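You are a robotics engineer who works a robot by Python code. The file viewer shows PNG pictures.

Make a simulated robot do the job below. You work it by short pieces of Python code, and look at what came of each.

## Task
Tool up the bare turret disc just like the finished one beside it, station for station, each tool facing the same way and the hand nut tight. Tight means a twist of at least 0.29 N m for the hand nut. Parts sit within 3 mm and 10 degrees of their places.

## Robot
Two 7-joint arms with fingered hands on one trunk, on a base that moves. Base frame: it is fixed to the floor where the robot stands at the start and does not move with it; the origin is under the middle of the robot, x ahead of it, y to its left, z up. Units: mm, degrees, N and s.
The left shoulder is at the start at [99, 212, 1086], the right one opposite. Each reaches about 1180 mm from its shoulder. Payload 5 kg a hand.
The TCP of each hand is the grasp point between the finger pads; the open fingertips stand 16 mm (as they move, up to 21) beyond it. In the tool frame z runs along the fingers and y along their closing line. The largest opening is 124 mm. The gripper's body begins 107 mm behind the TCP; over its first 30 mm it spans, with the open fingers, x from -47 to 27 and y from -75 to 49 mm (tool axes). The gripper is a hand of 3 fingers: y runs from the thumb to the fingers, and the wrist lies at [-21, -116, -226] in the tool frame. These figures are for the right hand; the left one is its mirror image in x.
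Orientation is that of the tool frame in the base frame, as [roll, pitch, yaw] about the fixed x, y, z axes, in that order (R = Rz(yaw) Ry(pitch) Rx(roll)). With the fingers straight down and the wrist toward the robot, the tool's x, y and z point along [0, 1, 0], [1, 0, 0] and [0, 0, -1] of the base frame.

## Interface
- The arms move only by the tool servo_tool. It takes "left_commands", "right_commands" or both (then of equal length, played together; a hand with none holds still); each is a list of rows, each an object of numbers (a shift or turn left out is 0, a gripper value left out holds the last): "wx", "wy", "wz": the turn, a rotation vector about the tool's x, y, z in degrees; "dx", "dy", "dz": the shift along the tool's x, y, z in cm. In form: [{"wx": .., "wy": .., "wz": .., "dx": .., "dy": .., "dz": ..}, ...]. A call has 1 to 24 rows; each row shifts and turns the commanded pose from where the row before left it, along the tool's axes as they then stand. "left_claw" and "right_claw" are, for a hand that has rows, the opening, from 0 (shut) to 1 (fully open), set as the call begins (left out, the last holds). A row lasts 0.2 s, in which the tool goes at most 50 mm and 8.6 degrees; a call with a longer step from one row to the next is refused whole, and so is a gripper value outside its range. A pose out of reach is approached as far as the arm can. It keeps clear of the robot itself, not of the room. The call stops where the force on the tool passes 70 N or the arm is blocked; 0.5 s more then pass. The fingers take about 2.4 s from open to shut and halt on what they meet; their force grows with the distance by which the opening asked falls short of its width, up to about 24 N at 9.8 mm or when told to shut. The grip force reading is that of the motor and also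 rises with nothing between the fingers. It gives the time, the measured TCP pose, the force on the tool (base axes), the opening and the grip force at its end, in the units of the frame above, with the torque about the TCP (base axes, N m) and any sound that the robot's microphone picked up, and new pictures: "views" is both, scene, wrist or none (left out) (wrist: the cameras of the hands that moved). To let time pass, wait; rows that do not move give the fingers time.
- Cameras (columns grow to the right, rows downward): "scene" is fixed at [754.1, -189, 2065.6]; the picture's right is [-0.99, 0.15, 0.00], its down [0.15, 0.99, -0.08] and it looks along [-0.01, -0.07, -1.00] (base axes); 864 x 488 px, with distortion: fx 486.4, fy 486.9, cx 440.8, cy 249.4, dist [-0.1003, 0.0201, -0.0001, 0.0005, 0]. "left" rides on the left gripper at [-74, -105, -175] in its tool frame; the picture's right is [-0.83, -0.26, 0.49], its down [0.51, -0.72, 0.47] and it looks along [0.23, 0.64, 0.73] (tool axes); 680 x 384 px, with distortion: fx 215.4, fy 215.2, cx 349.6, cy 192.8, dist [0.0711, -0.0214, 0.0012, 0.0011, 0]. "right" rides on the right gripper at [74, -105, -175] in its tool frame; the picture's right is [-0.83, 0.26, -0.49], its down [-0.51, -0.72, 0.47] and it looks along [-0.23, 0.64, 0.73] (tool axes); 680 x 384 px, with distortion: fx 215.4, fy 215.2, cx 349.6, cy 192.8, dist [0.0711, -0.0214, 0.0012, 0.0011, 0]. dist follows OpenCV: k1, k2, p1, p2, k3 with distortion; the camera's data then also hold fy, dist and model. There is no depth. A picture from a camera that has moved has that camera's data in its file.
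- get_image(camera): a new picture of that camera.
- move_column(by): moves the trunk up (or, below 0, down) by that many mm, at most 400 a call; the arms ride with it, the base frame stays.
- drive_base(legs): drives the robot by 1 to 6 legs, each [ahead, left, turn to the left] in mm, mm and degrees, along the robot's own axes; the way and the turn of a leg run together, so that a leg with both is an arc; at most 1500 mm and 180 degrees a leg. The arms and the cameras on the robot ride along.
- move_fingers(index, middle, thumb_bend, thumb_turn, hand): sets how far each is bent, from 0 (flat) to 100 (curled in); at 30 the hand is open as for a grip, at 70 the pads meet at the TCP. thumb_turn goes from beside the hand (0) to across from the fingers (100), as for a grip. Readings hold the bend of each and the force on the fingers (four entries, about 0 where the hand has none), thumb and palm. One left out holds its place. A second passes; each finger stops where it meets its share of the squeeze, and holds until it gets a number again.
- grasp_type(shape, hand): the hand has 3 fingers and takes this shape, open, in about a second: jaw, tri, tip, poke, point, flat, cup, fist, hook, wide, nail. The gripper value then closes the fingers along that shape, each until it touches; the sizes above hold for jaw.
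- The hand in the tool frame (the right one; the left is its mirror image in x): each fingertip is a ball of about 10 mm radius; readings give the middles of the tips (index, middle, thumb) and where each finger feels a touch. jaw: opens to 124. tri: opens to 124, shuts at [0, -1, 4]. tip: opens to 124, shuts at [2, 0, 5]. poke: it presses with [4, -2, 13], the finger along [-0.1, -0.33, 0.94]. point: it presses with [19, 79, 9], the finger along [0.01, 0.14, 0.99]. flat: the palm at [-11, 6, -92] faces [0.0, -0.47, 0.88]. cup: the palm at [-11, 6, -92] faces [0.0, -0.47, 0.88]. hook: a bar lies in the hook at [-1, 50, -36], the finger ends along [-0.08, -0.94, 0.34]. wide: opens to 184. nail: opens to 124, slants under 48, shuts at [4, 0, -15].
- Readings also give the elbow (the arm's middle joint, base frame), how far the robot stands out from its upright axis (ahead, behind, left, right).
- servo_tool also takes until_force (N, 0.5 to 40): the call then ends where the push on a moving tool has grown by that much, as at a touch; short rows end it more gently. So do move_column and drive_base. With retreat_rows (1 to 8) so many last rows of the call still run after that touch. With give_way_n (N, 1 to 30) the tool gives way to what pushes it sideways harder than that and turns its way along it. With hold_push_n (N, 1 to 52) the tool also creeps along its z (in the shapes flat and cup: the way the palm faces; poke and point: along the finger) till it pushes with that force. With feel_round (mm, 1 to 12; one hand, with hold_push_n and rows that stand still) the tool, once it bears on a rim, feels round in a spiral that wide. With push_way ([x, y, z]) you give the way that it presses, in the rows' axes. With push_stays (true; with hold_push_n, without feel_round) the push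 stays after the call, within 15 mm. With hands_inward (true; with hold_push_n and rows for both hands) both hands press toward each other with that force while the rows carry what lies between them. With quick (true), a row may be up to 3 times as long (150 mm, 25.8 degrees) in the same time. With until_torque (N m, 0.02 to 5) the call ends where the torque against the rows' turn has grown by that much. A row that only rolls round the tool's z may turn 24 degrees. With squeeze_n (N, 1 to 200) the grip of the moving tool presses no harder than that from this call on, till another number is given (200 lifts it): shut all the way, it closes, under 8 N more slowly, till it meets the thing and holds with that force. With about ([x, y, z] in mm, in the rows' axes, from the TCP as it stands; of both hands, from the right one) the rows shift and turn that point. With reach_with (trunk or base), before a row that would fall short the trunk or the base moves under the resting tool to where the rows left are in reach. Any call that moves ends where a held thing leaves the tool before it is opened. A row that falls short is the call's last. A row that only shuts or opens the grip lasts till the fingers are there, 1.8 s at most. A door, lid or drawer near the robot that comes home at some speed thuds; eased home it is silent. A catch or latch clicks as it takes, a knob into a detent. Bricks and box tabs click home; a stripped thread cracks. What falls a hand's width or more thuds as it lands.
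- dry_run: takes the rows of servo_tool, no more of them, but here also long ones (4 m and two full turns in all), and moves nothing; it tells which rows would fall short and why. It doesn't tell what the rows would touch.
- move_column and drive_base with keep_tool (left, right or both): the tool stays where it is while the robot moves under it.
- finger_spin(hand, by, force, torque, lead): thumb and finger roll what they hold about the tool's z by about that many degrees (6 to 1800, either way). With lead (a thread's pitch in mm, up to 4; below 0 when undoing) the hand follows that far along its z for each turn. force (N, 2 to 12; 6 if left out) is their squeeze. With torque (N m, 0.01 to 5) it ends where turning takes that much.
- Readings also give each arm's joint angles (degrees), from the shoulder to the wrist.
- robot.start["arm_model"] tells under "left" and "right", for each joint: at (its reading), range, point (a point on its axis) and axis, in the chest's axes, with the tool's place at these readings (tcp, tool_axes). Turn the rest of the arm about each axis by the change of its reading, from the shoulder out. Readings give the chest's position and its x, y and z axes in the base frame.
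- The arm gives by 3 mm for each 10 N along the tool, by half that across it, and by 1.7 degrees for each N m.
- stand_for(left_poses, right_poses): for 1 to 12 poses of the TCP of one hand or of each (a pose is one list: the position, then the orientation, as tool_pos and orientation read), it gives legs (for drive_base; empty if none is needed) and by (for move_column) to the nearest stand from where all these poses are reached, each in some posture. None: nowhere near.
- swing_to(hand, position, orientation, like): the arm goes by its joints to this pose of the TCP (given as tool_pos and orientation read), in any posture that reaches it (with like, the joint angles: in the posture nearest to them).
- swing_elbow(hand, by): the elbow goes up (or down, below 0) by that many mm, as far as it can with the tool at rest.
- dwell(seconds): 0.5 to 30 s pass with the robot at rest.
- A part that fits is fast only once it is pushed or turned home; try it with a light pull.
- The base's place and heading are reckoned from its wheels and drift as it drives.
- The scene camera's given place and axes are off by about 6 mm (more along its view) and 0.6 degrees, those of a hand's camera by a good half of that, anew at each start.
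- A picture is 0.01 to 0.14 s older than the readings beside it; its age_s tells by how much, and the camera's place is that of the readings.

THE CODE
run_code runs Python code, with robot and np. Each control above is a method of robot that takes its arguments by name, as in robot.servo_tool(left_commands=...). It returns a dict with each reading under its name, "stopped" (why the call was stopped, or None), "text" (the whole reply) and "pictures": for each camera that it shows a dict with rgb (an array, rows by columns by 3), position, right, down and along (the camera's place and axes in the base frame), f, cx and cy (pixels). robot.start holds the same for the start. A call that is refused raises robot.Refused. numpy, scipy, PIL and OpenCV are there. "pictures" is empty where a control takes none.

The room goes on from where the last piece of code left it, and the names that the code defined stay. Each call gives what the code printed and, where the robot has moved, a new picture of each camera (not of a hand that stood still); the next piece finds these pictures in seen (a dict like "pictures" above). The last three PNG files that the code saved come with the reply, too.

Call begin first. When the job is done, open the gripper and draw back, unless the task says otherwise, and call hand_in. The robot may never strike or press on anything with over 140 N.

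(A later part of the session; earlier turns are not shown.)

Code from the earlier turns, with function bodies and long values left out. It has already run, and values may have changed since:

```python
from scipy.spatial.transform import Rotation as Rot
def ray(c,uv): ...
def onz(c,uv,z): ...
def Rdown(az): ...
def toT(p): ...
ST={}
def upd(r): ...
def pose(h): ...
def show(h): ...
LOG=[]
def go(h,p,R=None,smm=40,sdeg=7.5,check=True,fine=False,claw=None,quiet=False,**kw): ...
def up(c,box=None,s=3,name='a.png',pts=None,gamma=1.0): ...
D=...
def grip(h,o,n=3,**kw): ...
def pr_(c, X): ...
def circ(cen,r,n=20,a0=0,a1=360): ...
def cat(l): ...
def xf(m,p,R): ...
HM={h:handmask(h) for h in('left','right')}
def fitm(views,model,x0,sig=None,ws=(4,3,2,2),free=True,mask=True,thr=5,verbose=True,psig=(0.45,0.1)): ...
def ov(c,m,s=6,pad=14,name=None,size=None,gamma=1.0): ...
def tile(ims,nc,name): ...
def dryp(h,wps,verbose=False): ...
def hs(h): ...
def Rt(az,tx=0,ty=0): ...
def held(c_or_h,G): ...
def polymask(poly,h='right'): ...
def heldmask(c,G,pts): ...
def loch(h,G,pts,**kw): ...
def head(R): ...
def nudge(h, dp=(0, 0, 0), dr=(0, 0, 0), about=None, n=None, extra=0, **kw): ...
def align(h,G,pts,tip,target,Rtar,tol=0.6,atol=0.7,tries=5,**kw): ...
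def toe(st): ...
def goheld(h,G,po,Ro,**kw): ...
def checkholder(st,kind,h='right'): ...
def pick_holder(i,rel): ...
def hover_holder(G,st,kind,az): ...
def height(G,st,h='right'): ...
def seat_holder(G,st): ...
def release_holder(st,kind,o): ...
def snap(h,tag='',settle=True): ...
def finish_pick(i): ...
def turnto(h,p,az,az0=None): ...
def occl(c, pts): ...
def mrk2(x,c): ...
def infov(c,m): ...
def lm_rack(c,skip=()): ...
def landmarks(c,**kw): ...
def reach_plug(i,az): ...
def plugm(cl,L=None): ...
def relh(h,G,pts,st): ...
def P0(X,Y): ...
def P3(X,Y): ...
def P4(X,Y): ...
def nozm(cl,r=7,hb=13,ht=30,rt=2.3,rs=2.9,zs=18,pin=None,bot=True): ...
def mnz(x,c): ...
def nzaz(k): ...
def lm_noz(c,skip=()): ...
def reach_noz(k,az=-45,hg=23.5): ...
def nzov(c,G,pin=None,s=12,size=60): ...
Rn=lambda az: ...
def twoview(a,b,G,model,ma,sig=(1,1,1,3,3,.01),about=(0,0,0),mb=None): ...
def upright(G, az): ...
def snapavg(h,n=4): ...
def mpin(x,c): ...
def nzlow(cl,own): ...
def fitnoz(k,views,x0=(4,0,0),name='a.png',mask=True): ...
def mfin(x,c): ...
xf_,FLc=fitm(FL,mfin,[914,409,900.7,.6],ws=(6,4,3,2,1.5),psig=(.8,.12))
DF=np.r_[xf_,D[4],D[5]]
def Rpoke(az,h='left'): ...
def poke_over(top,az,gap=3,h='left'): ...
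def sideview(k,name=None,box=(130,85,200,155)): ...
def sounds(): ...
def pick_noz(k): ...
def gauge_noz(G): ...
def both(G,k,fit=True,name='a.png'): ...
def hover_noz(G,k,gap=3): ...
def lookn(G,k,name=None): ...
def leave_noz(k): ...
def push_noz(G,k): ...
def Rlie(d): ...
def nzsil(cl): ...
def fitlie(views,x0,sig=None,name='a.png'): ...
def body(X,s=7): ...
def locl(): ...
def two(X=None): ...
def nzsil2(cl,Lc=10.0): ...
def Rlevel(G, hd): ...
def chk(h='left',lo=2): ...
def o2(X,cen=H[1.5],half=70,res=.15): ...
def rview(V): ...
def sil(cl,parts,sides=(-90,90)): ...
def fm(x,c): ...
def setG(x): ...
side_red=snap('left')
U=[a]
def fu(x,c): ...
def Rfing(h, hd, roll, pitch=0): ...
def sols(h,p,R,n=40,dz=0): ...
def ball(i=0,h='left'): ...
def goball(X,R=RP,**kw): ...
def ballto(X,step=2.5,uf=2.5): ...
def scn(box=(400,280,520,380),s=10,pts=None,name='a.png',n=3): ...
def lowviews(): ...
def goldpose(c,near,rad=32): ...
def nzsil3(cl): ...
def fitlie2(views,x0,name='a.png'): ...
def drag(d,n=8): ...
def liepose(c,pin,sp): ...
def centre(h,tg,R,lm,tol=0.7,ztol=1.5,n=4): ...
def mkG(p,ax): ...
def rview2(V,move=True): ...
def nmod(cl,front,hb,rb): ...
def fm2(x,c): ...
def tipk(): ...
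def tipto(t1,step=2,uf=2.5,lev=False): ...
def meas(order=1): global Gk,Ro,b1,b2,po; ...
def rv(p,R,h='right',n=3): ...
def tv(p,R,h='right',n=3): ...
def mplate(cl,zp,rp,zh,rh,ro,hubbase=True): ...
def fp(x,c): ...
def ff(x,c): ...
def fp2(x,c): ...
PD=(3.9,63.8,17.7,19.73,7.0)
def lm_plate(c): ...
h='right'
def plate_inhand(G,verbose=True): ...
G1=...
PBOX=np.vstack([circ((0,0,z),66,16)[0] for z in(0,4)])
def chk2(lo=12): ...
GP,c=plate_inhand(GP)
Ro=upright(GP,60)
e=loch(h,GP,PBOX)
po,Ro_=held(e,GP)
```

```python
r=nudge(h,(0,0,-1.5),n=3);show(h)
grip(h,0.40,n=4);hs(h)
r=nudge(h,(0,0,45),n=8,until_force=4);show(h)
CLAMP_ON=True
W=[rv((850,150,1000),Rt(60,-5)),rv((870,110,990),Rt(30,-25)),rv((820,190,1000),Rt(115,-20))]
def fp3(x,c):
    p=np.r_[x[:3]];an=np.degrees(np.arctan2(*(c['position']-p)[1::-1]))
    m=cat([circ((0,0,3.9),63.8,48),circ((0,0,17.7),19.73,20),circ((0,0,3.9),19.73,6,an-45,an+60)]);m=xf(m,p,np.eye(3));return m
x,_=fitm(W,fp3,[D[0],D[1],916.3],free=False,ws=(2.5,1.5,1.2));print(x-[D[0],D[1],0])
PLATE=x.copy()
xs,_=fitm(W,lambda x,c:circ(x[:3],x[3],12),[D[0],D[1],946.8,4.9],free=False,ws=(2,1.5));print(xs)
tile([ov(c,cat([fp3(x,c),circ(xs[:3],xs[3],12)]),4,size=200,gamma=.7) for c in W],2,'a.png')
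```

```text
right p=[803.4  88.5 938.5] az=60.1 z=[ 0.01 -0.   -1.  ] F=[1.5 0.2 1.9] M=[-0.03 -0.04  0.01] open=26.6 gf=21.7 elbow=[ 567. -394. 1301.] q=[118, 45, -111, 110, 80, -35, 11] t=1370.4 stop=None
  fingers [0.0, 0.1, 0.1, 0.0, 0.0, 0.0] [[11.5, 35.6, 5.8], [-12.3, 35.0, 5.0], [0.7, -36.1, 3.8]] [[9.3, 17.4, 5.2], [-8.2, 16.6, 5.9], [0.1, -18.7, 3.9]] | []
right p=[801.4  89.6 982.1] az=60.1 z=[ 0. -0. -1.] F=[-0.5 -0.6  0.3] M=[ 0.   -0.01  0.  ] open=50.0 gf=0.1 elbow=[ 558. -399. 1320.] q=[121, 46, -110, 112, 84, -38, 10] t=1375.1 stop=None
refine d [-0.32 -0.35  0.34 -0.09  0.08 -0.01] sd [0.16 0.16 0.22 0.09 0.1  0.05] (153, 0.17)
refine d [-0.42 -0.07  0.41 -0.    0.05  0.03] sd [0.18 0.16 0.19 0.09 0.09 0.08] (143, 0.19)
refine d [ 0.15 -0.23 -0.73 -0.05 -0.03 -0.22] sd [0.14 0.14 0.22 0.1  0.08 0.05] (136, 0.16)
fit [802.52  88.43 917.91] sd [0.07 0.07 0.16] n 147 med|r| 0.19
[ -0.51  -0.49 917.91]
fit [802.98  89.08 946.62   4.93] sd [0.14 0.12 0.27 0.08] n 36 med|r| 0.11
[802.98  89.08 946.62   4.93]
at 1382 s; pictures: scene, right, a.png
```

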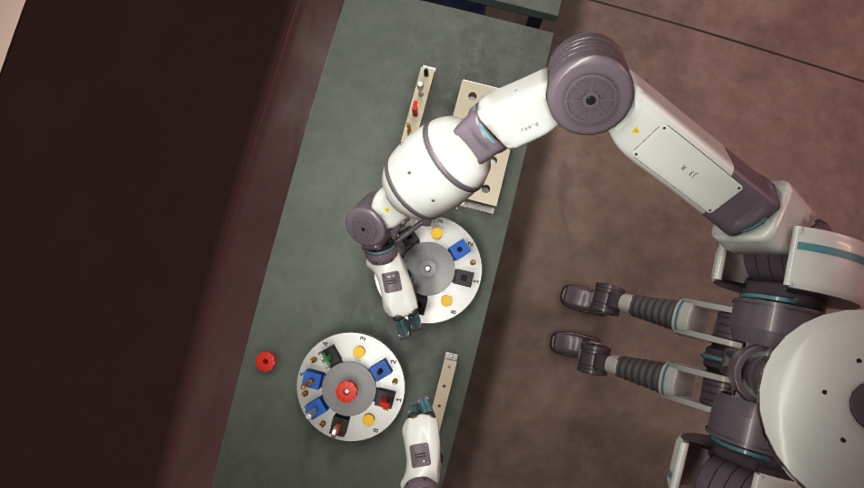

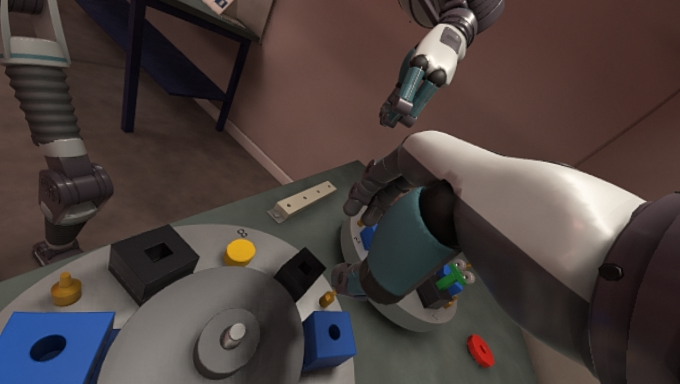

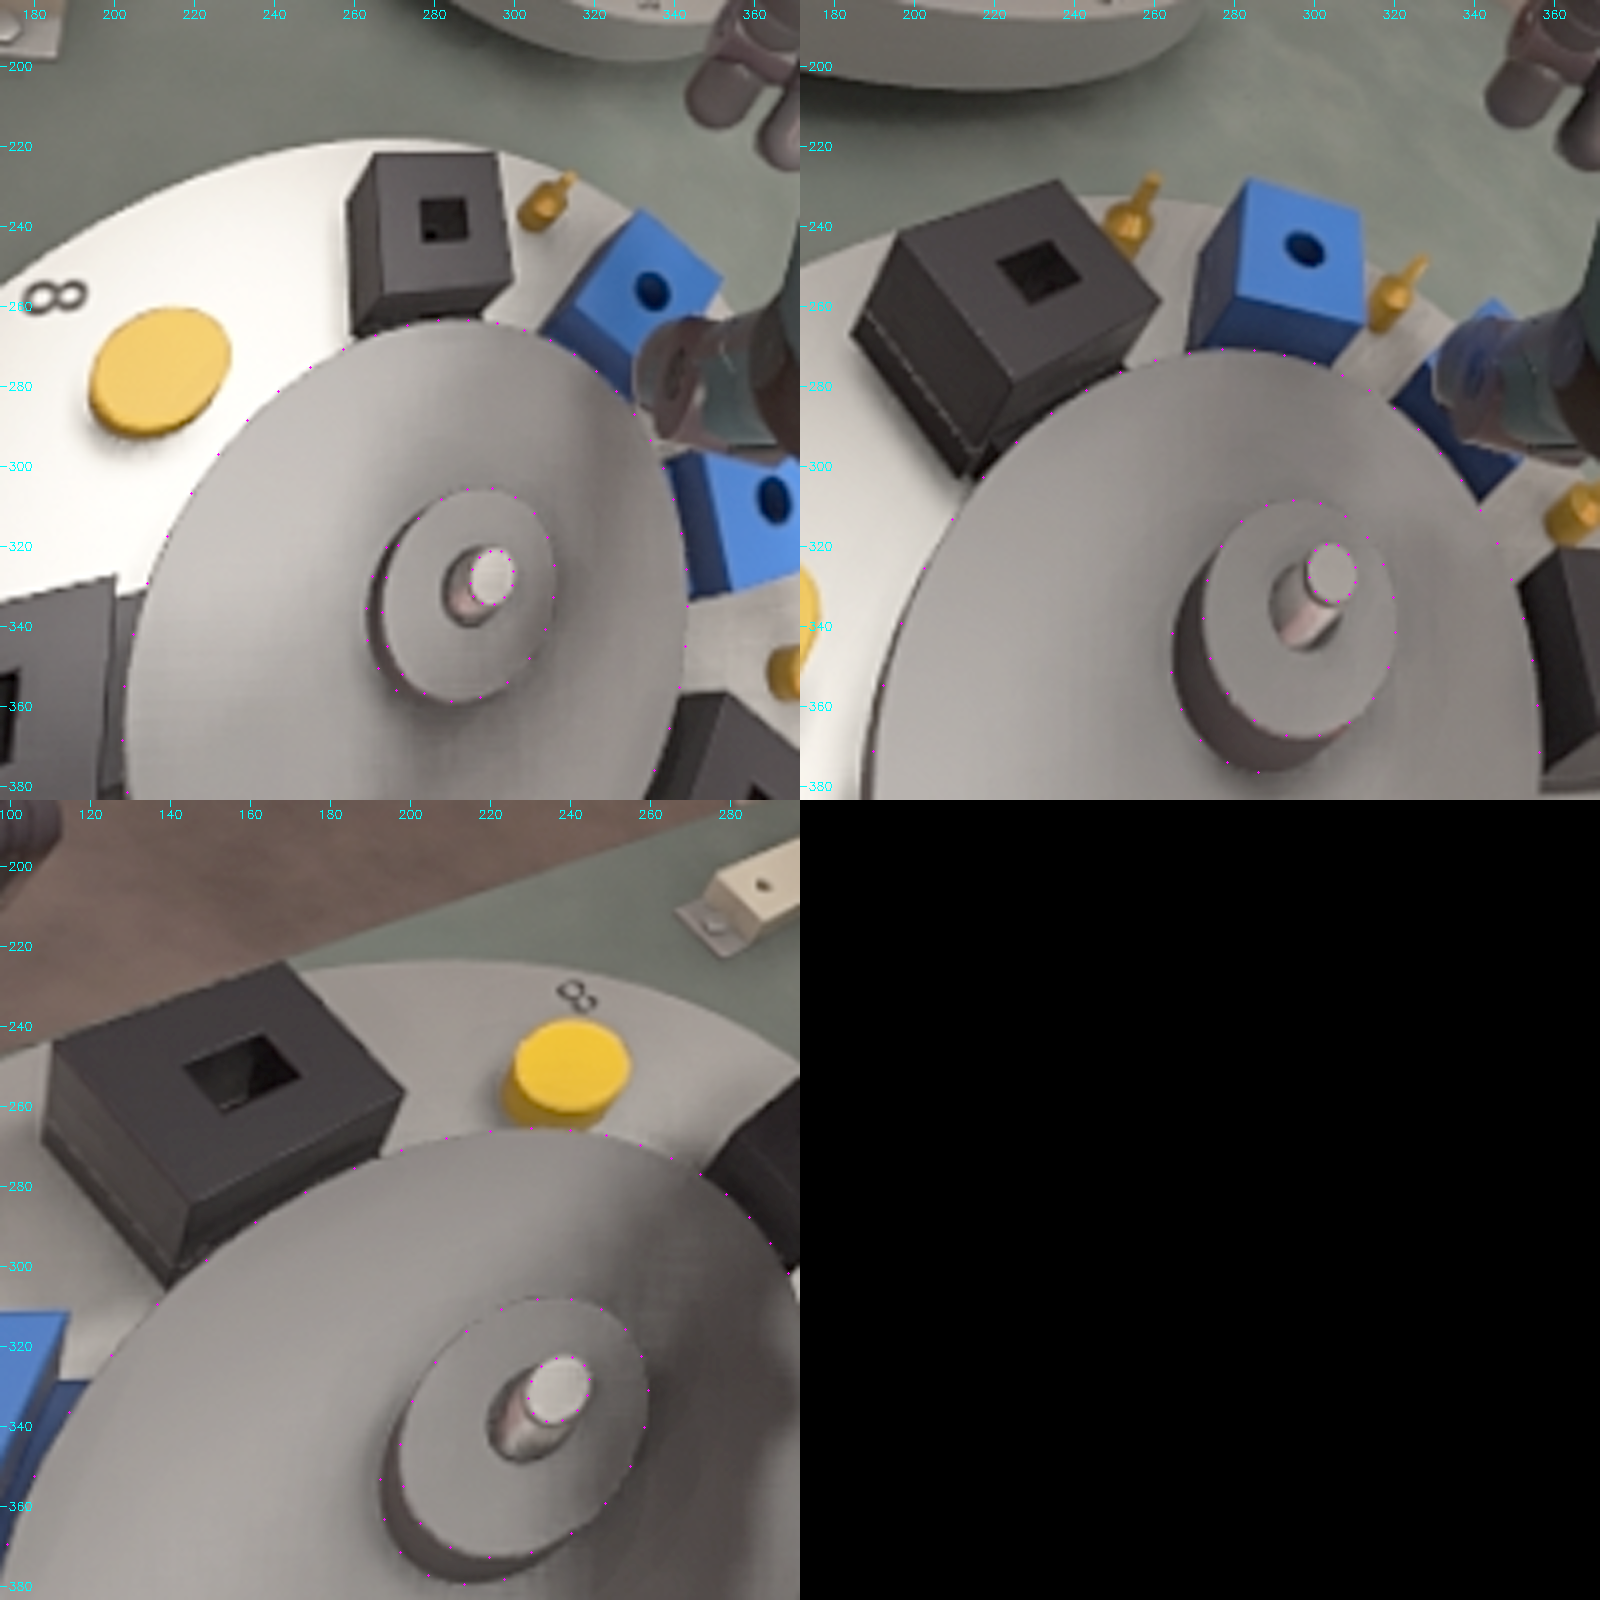

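```python
x,_=fitm(FLc,lambda x,c:circ(x[:3],63.8,60),[DF[0],DF[1],921.5],free=False,ws=(2.5,1.5));print('finished plate',x-[DF[0],DF[1],0])
go('right',(880,-40,1050),Rt(80,-10),smm=25,quiet=True)
upd(robot.grasp_type(shape='tri',hand='left'));grip('left',0.5,n=6)
go('left',(900,430,1090),-50,smm=25,quiet=True)
N1=tv((1080,460,1050),Rt(-50,0),'left');N2=tv((1100,380,1020),Rt(-20,0),'left');N3=tv((1100,480,990),Rt(-60,-10),'left');show('left')
NU=np.array([1145,407,852.])
tile([ov(c,np.array([NU]),8,size=80,gamma=.7) for c in(N1,N2,N3)],3,'a.png')
```

```text
fit [910.53 409.06 922.54] sd [0.09 0.09 0.19] n 291 med|r| 0.28
finished plate [  0.27   0.02 922.54]
left p=[1098.1  479.2  990.9] az=-59.8 z=[ 0.09 -0.15 -0.98] F=[-0.2  0.8  1.4] M=[ 0.02  0.01 -0.02] open=62.3 gf=0.0 elbow=[ 602.  576. 1244.] q=[107, 33, -92, 33, 137, -64, -74] t=1397.8 stop=None
at 1398 s; pictures: scene, right, left, a.png
```

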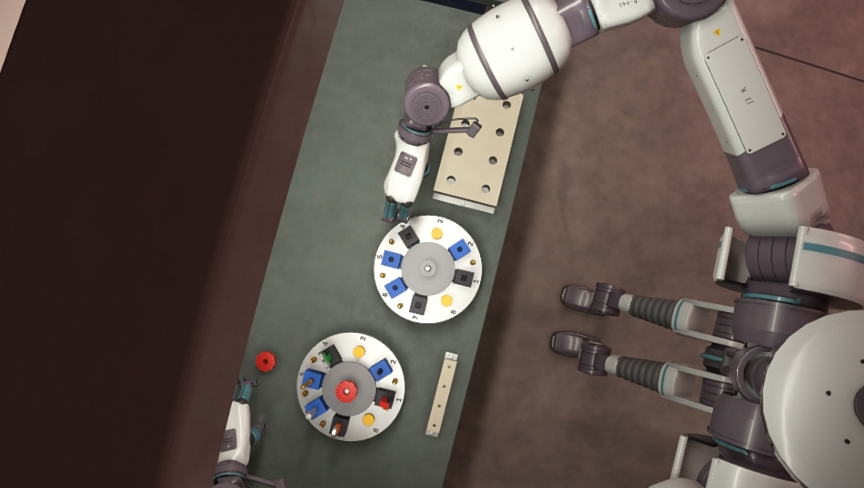

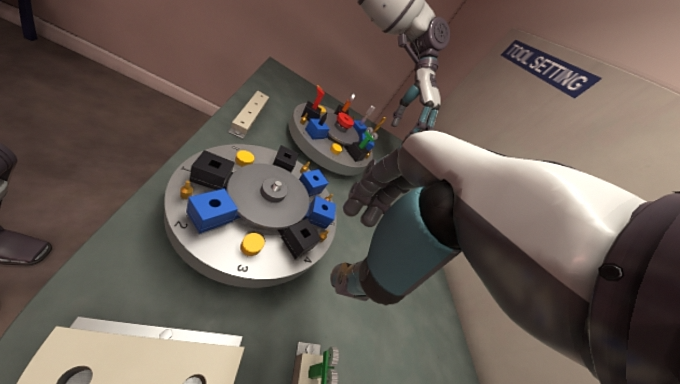

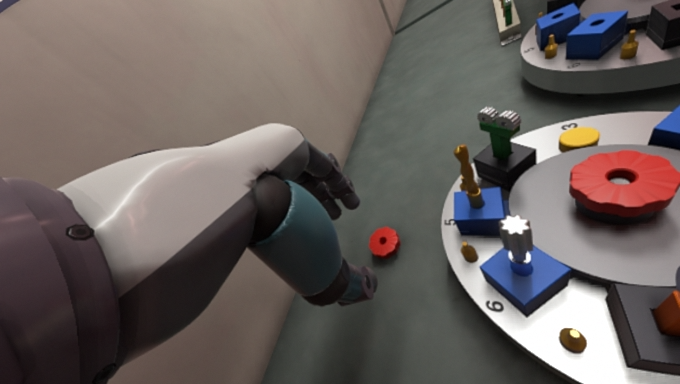

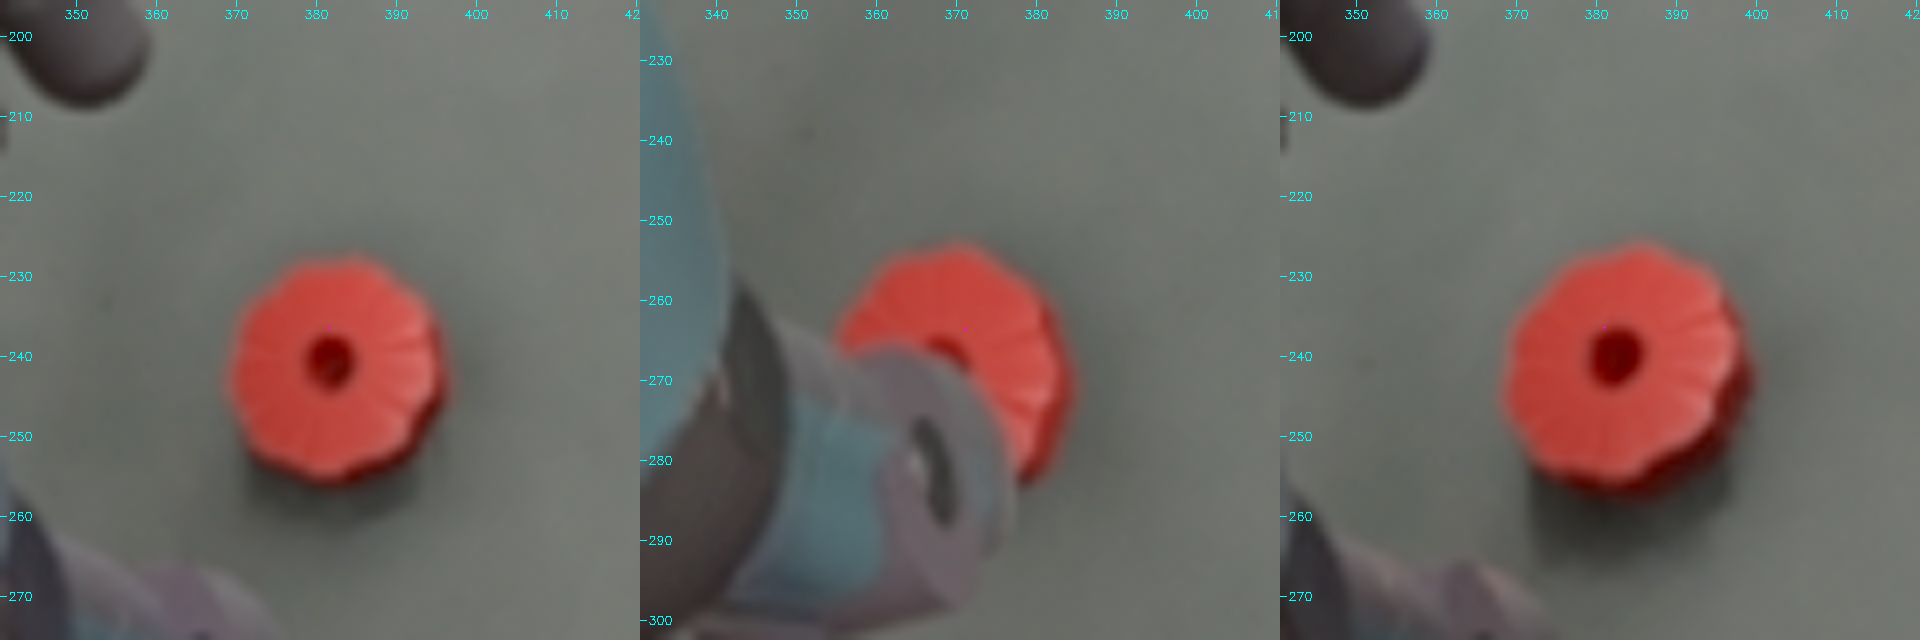

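```python
for uv in((384,60),(330,185),(264,380)):print('edge',onz(N3,uv,840.7).round(0))
def mnut(cl,x):
    # x: z top at hole, r hole, z rim top, r rim, z rim bottom, phase
    an=np.degrees(np.arctan2(cl[1],cl[0]));a=np.radians(np.linspace(0,360,48,endpoint=False))
    r=x[3]+x[6]*np.cos(8*(a-np.radians(x[5])));P=np.c_[r*np.cos(a),r*np.sin(a),0*a];Tn=np.roll(P,-1,0)-np.roll(P,1,0);Tn/=np.linalg.norm(Tn,axis=1,keepdims=True)
    l=[circ((0,0,x[0]),x[1],12),(P+[0,0,x[2]],Tn)]
    near=np.cos(a-np.radians(an))>0.6
    if np.hypot(cl[0],cl[1])>0.45*cl[2]:l.append((P[near]+[0,0,x[4]],Tn[near]))
    return cat(l)
vs=FLc+[N3]
best=None
for ph in(0,15,30):
    f=lambda x,c:xf(mnut(c['position']-[DF[0],DF[1],945],x),(DF[0],DF[1],0),np.eye(3))
    x,cs=fitm(FLc,f,[951,5.5,947,24,938,ph,.8],free=False,ws=(3,2,1.5))
    if best is None or abs(x[6])>abs(best[6]):best=x
XN=best
tile([ov(c,f(XN,c),9,size=66,gamma=.7) for c in FLc[:3]]+[ov(N3,f(XN,N3),4,size=148,gamma=.7),ov(LOG[103],f(XN,LOG[103]),9,size=66,gamma=.7),ov(side_red,f(XN,side_red),9,size=66,gamma=.7)],3,'a.png')
```

```text
edge [1309. -377.  841.]
edge [1328.  258.  841.]
edge [1297.  632.  841.]
fit [949.16   4.44 954.7   24.39 938.9    7.76   0.15] sd [0.35 0.11 0.21 0.07 0.7  4.21 0.09] n 342 med|r| 0.31
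fit [949.16   4.44 954.65  24.4  938.2  -35.57   0.16] sd [0.35 0.11 0.21 0.07 0.68 4.01 0.09] n 342 med|r| 0.3
fit [949.16   4.44 954.7   24.38 937.98   9.22   0.14] sd [0.35 0.11 0.21 0.07 0.67 4.35 0.09] n 342 med|r| 0.31
at 1398 s; pictures: a.png
```

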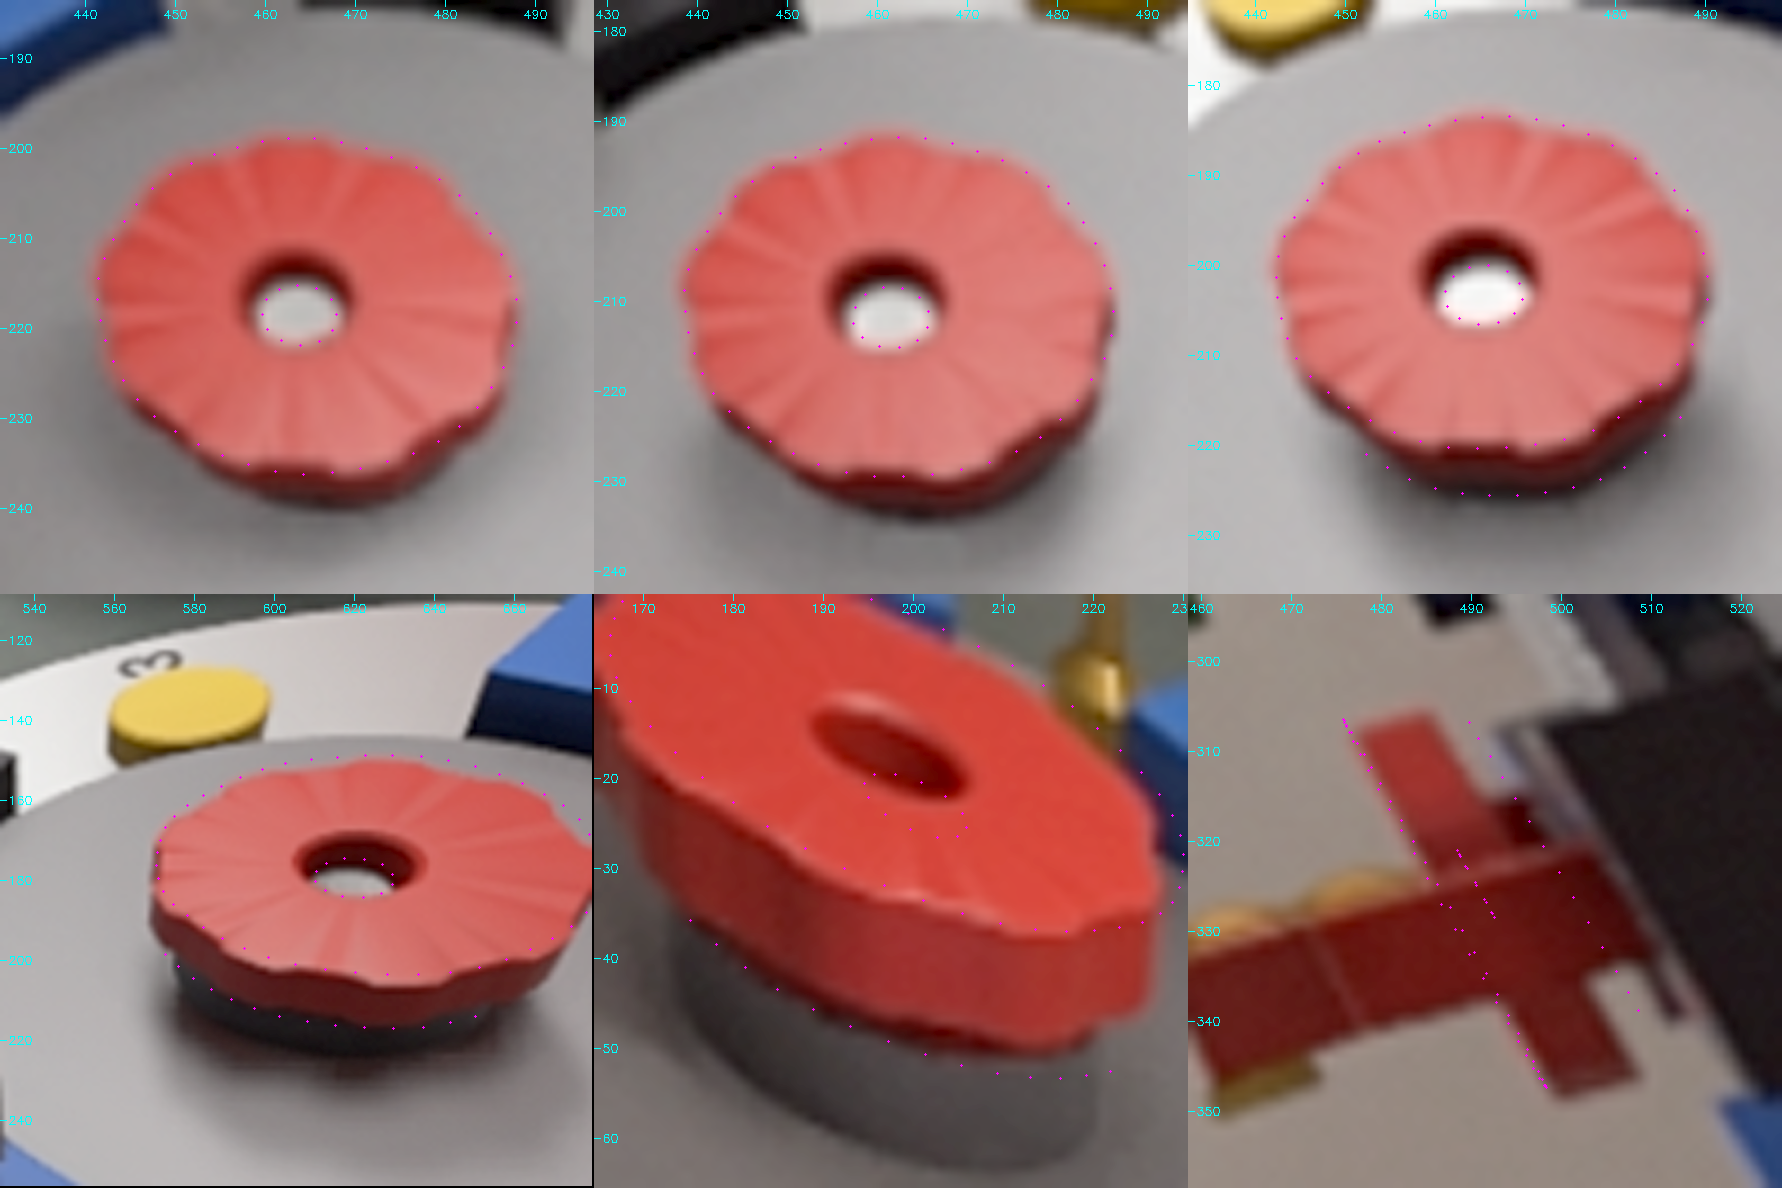

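```python
for z in(855,858.7):print(z,onz(N1,(381.7,240.7),z).round(1),onz(N3,(382.5,240.0),z).round(1),onz(N2,(368.3,268),z).round(1))
ims=[]
for c in(N1,N3):
    pts=np.array([[u,v,840.7] for u in(1200,1250,1300) for v in range(100,600,10)])
    ims.append(up(c,(200,0,500,384),3,None,pr_(c,pts),.7))
tile(ims,2,'a.png')
s=snap('scene');print(onz(s,(247,361),840.7),onz(s,(265,361),858))
```

```text
855 [1141.1  415.2  855. ] [1139.3  414.9  855. ] [1142.   414.6  855. ]
858.7 [1139.3  416.   858.7] [1137.2  416.7  858.7] [1140.2  413.9  858.7]
[1200.7   418.43  840.7 ] [1149.84  402.33  858.  ]
at 1398 s; pictures: a.png
```

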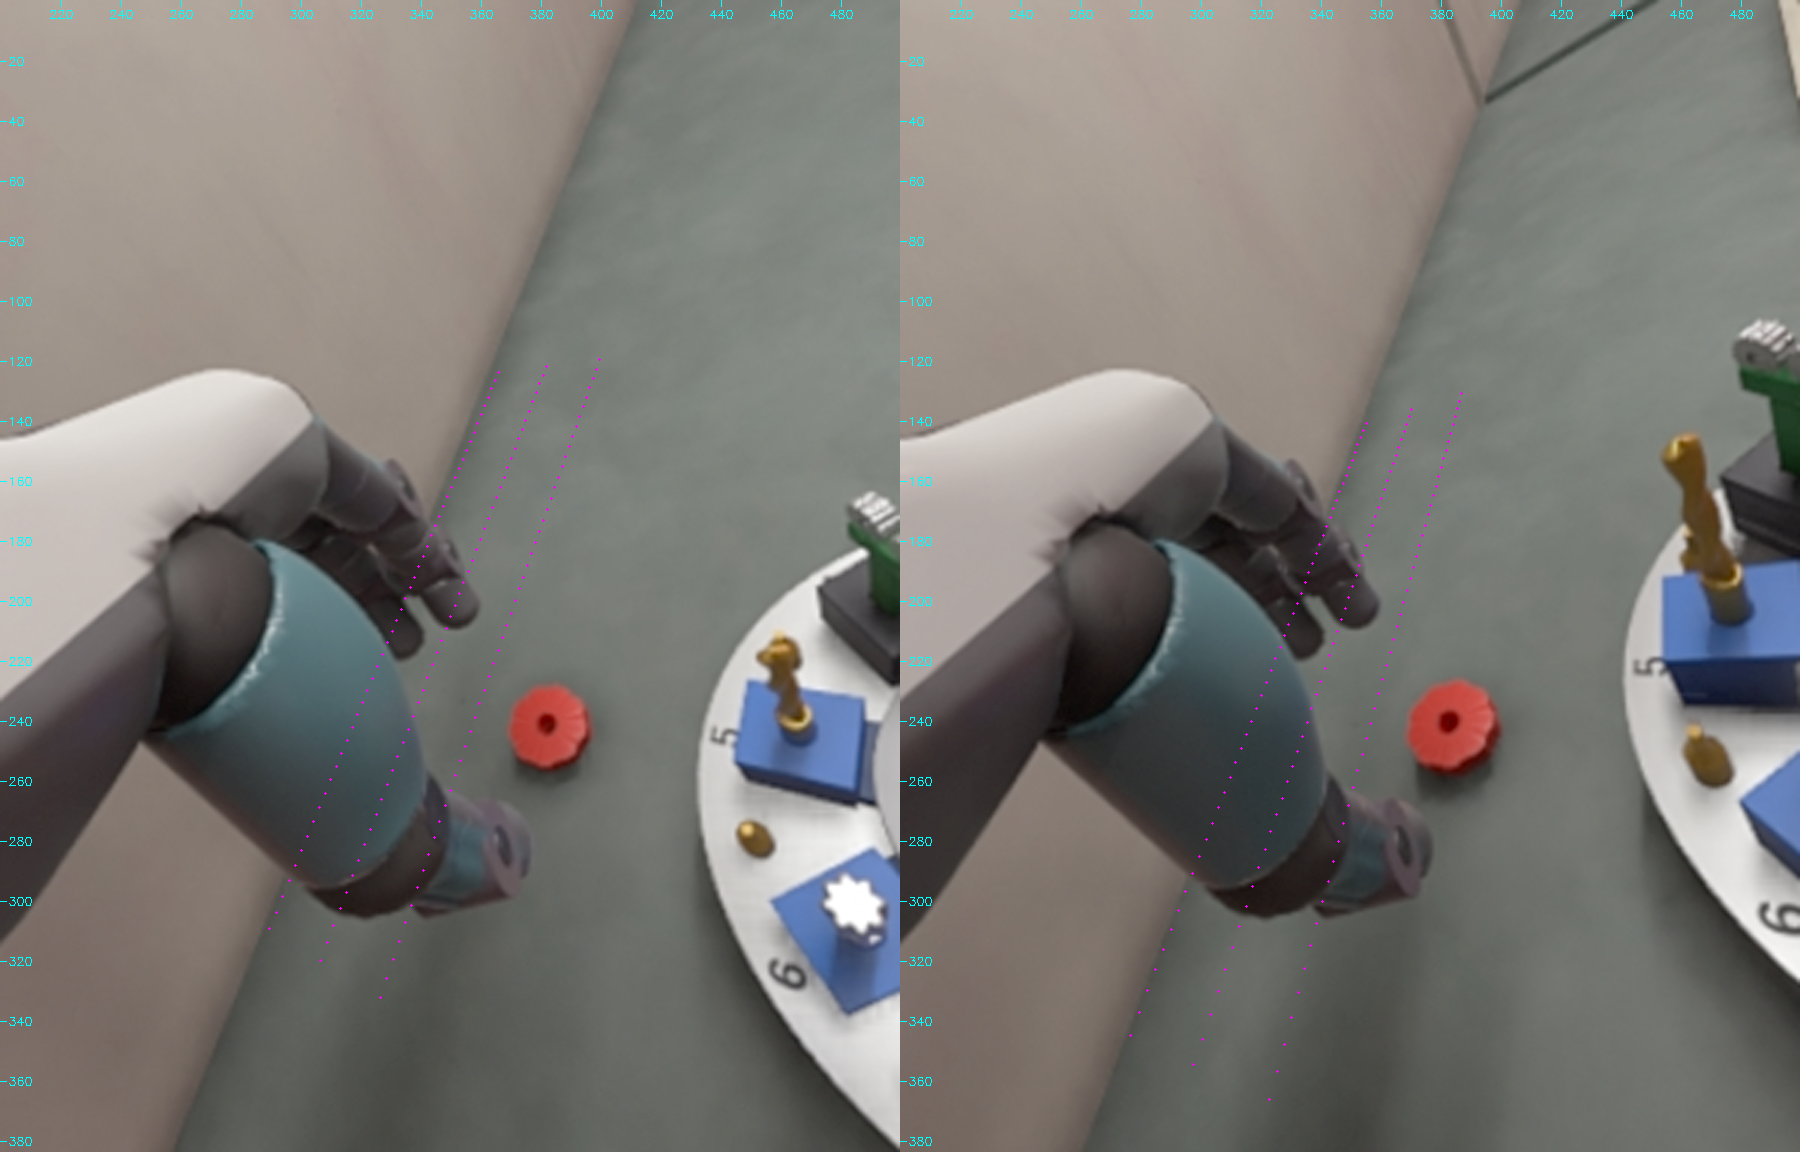

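```python
c=U[0];up(c,(60,0,400,384),4,'a.png',gamma=.5)
for uv in((205,20),(165,130),(180,10),(235,20),(262,100),(290,60)):
    d=ray(c,uv)[0];o=c['position'];# meet the plane through the scene camera and the line u=1200 on the table
    S=s['position'];n=np.array([S[2]-840.7,0,1200.7-S[0]]);t=((S-o)@n)/(d@n);print(uv,(o+t*d).round(0),'at u=1310:',(o+d*(1310-o[0])/d[0]).round(0))
```

```text
(205, 20) [  841. -2269.  1860.] at u=1310: [ 1310. -5809.  3242.]
(165, 130) [ 828. -827. 1897.] at u=1310: [ 1310. -2493.  3429.]
(180, 10) [  736. -2745.  2160.] at u=1310: [  1310. -10195.   5347.]
(235, 20) [  936. -2066.  1592.] at u=1310: [ 1310. -4106.  2226.]
(262, 100) [1006. -849. 1394.] at u=1310: [ 1310. -1546.  1720.]
(290, 60) [ 1068. -1176.  1218.] at u=1310: [ 1310. -1810.  1374.]
at 1398 s; pictures: a.png
```

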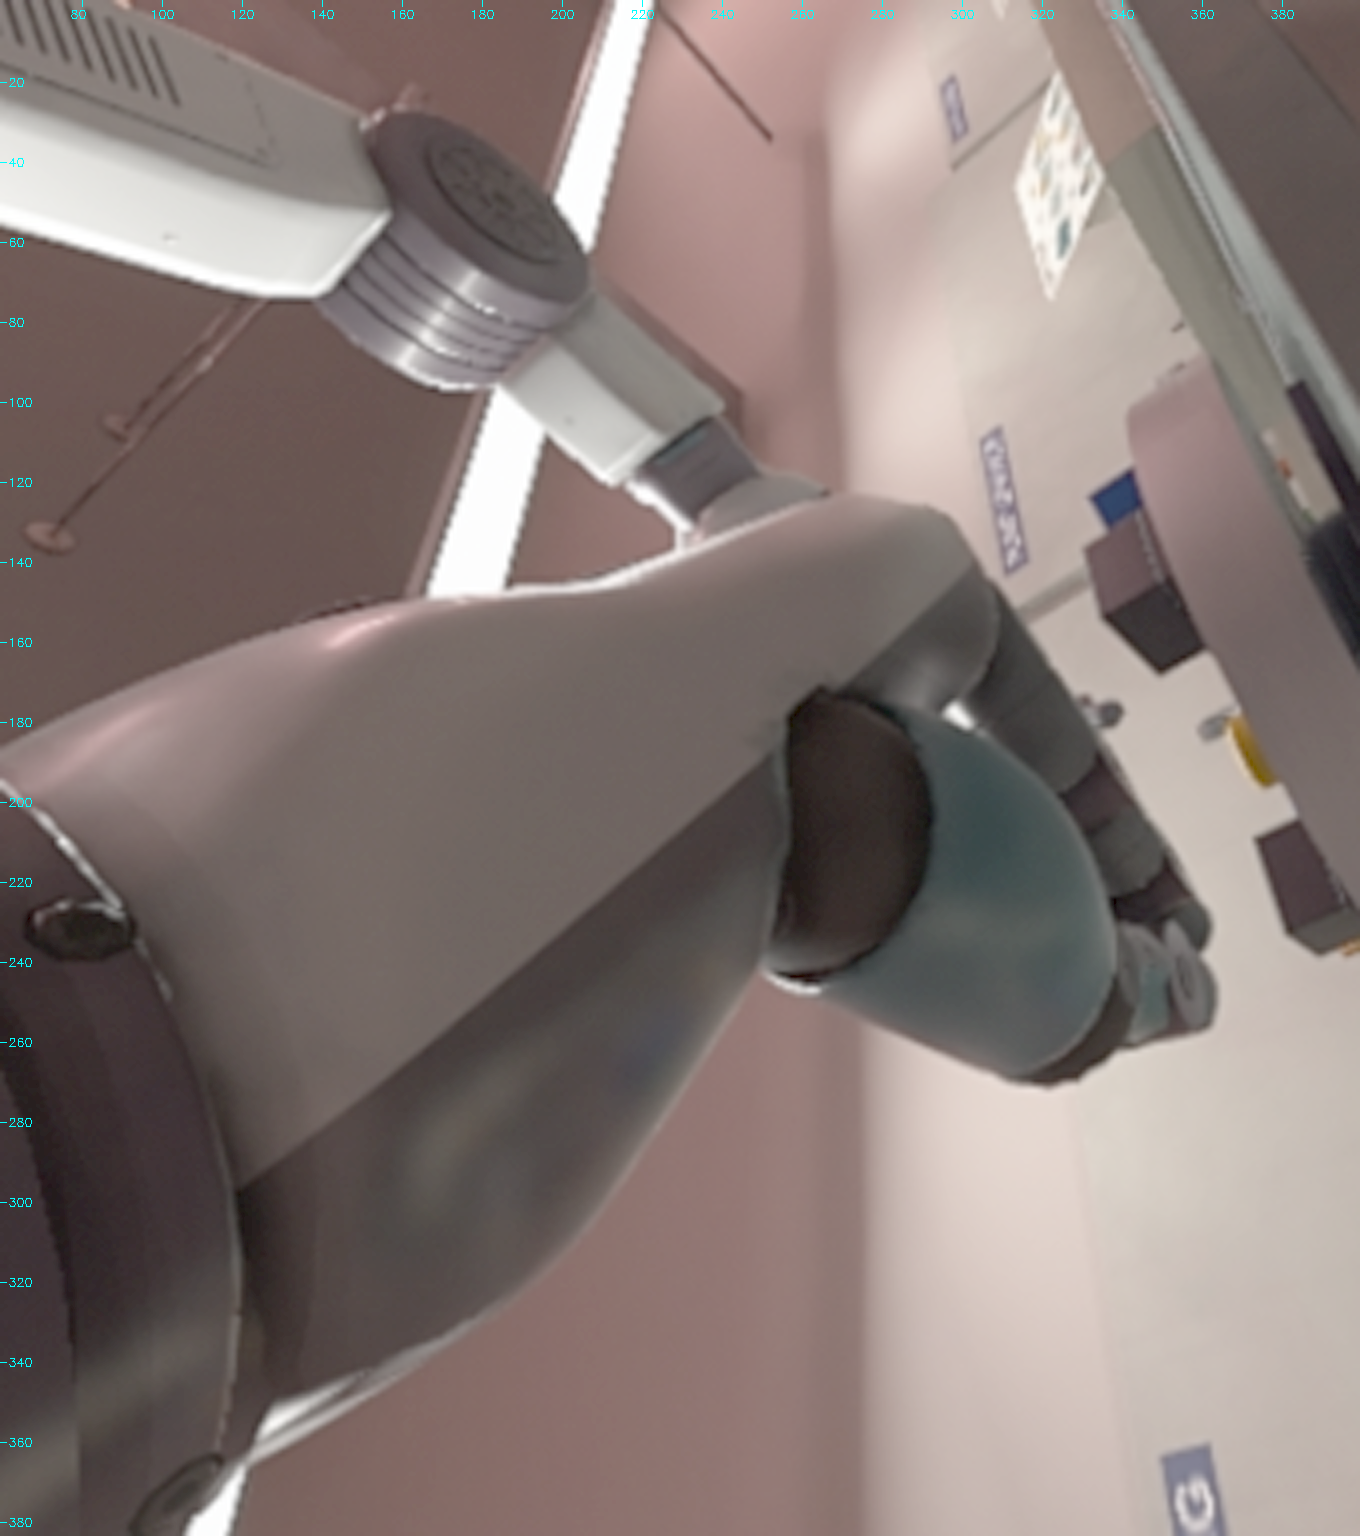

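```python
h='left';NUT=np.array([1139.3,415.5,840.7])
TIPS=np.array([[998,409,1002],[972,471,995],[910,497,1003],[972,347,992],[815,410,990]])
def clear(h,tips=TIPS):
    p,R=pose(h);s=1 if h=='right' else -1;w=p+R@[-21*s,-116,-226];cam=p+R@[74*s,-105,-175];el=toT(ST[h+'_elbow'])
    def ds(a,b):
        t=np.clip((tips-a)@(b-a)/((b-a)@(b-a)),0,1);return np.linalg.norm(tips-a-t[:,None]*(b-a),axis=1).min().round()
    print('   clear: forearm',ds(w,el),'hand',ds(p+R@[0,-20,-100],w),'cam',ds(w,cam))
Rn_=Rdown(10)
print(dryp(h,[((1120,450,1030),-40),((1139,416,1000),10),((1139,416,858),10)]))
go(h,(1120,450,1030),-40,smm=20,quiet=True);go(h,(1139,416,1000),Rn_,smm=20);clear(h)
go(h,(1139,416,910),Rn_,smm=15);clear(h);grip(h,0.54,n=3,squeeze_n=14)
def mnut2(cl,top=True):
    return cat([circ((0,0,17.7),6.2,12),circ((0,0,17.7),24.4,36)])
def nutfit(c,p0):
    x,_=fitm([c],lambda x,cc:xf(mnut2(0),np.r_[x,840.7],np.eye(3)),p0[:2],free=False,ws=(4,3,2,1.5));return np.r_[x,840.7]
c=snapavg(h,2);NUT=nutfit(c,NUT)
ov(c,xf(mnut2(0),NUT,np.eye(3)),12,size=70,gamma=.7,name='a.png');
```

```text
every row is in reach
left p=[1139.5  419.   999.5] az=9.9 z=[-0. -0. -1.] F=[0.4 0.4 0.4] M=[ 0.01 -0.04  0.03] open=62.3 gf=0.1 elbow=[ 616.  543. 1350.] q=[124, 28, -124, 57, 88, -42, 47] t=1400.7 stop=None
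   clear: forearm 225.0 hand 156.0 cam 197.0
left p=[1140.2  414.3  909.4] az=10.1 z=[-0.  0. -1.] F=[ 0.2 -0.5  0.4] M=[ 0.    0.   -0.01] open=62.3 gf=0.0 elbow=[ 625.  537. 1290.] q=[116, 27, -122, 54, 81, -39, 50] t=1402.3 stop=None
   clear: forearm 136.0 hand 101.0 cam 121.0
fit [1138.92  415.93] sd [0.23 0.22] n 32 med|r| 0.22
at 1404 s; pictures: scene, left, a.png
```

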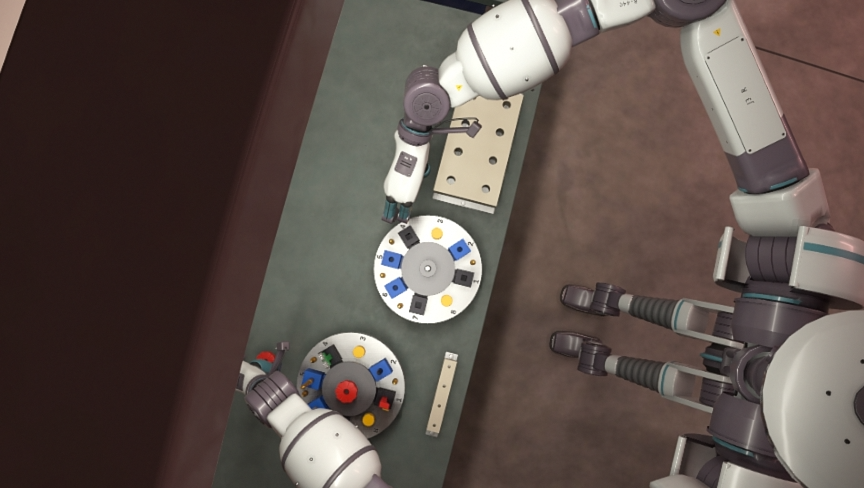

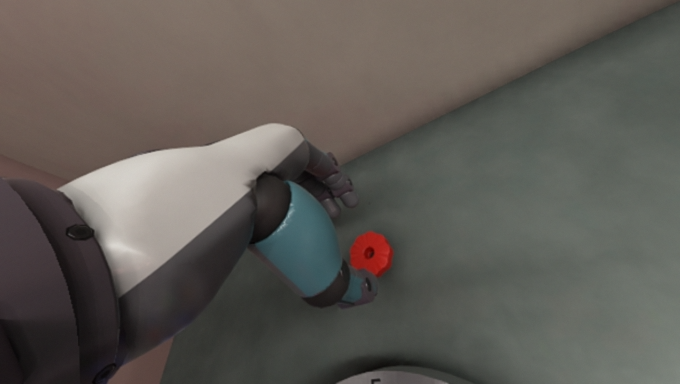

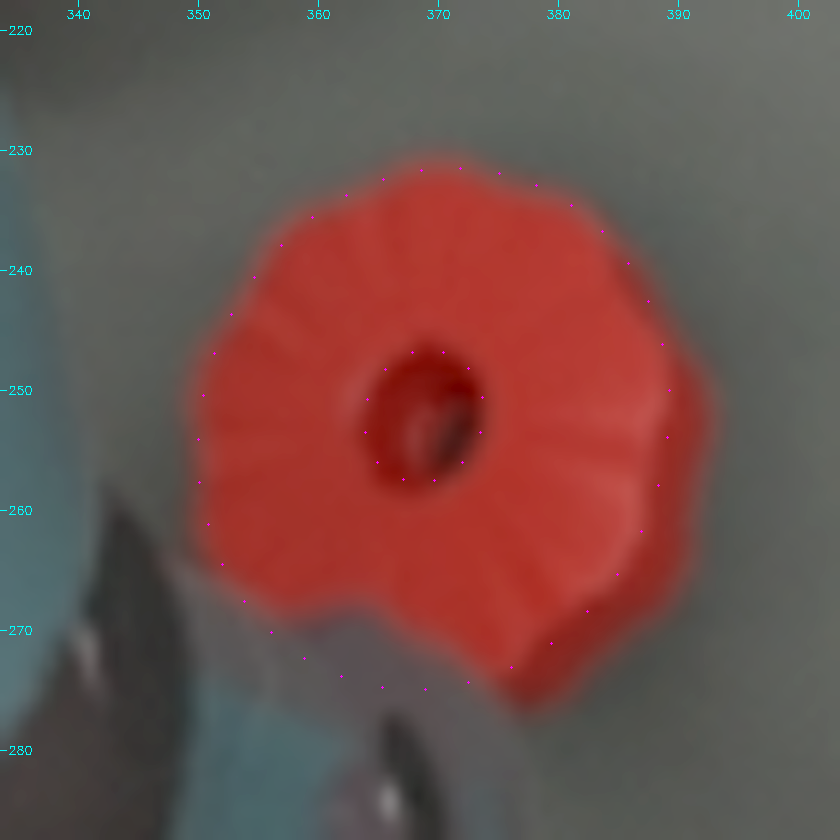

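```python
Rn_=Rdown(45)
def lm_nut(c):return xf(mnut2(0),NUT,np.eye(3))
tg=NUT*[1,1,0]-(Rn_@[0,0.2,0])
go(h,tg+[0,0,910],Rn_,smm=15,sdeg=6);clear(h)
go(h,tg+[0,0,882],Rn_,smm=8,until_force=4);clear(h)
c=snapavg(h,2);N_=nutfit(c,NUT);er=(N_-c['pose'][0])*[1,1,0];print(er)
r=nudge(h,er*.8+[0,0,-14],n=7,until_force=3.5);show(h);clear(h)
c=snapavg(h,2);N_=nutfit(c,N_);er=(N_-c['pose'][0])*[1,1,0];print(er)
if not r['stopped']:r=nudge(h,er*.7+[0,0,-11],n=10,until_force=3.5);show(h);hs(h)
c=snapavg(h,2);N_=nutfit(c,N_);print(c['pose'][1].T@(N_-c['pose'][0]))
ov(c,xf(mnut2(0),N_,np.eye(3)),10,size=90,gamma=.7,name='a.png');
```

```text
left p=[1137.2  416.2  909.7] az=45.2 z=[ 0.01 -0.01 -1.  ] F=[0. 0. 0.] M=[0.01 0.03 0.01] open=66.3 gf=0.1 elbow=[ 644.  484. 1284.] q=[115, 20, -121, 49, 72, -60, 87] t=1405.4 stop=None
   clear: forearm 151.0 hand 111.0 cam 151.0
left p=[1140.6  416.2  883.6] az=44.9 z=[-0.01  0.   -1.  ] F=[ 0.3  0.1 -0.6] M=[-0.01 -0.01 -0.01] open=66.3 gf=0.1 elbow=[ 650.  469. 1267.] q=[113, 18, -122, 46, 74, -58, 86] t=1406.9 stop=None
   clear: forearm 131.0 hand 104.0 cam 132.0
fit [1138.77  416.01] sd [0.24 0.24] n 26 med|r| 0.23
[-0.01  1.84 -0.  ]
left p=[1140.8  418.5  867.7] az=44.9 z=[-0.01  0.   -1.  ] F=[1.  0.5 0. ] M=[ 0.03  0.   -0.03] open=66.3 gf=0.0 elbow=[ 648.  466. 1252.] q=[112, 18, -122, 45, 73, -58, 85] t=1409.2 stop=None
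   clear: forearm 116.0 hand 97.0 cam 119.0
fit [1138.99  414.94] sd [0.27 0.28] n 22 med|r| 0.33
[-0.53 -0.76 -0.  ]
left p=[1139.6  416.7  857. ] az=44.9 z=[-0.01  0.   -1.  ] F=[-1.   0.  -0.5] M=[ 0.01 -0.01  0.05] open=66.3 gf=0.1 elbow=[ 649.  465. 1247.] q=[111, 18, -122, 44, 72, -57, 86] t=1412.1 stop=None
  fingers [0.0, 0.1, 0.0, 0.0, 0.0, 0.1] [[-11.7, 43.6, 4.0], [11.8, 43.1, 5.1], [0.1, -44.0, 3.9]] [[-1.7, 4.3, -9.3], None, [-1.8, -8.3, -11.6]] | []
fit [1138.45  415.13] sd [0.28 0.31] n 19 med|r| 0.31
[ 0.61  0.14 16.82]
at 1413 s; pictures: scene, left, a.png
```

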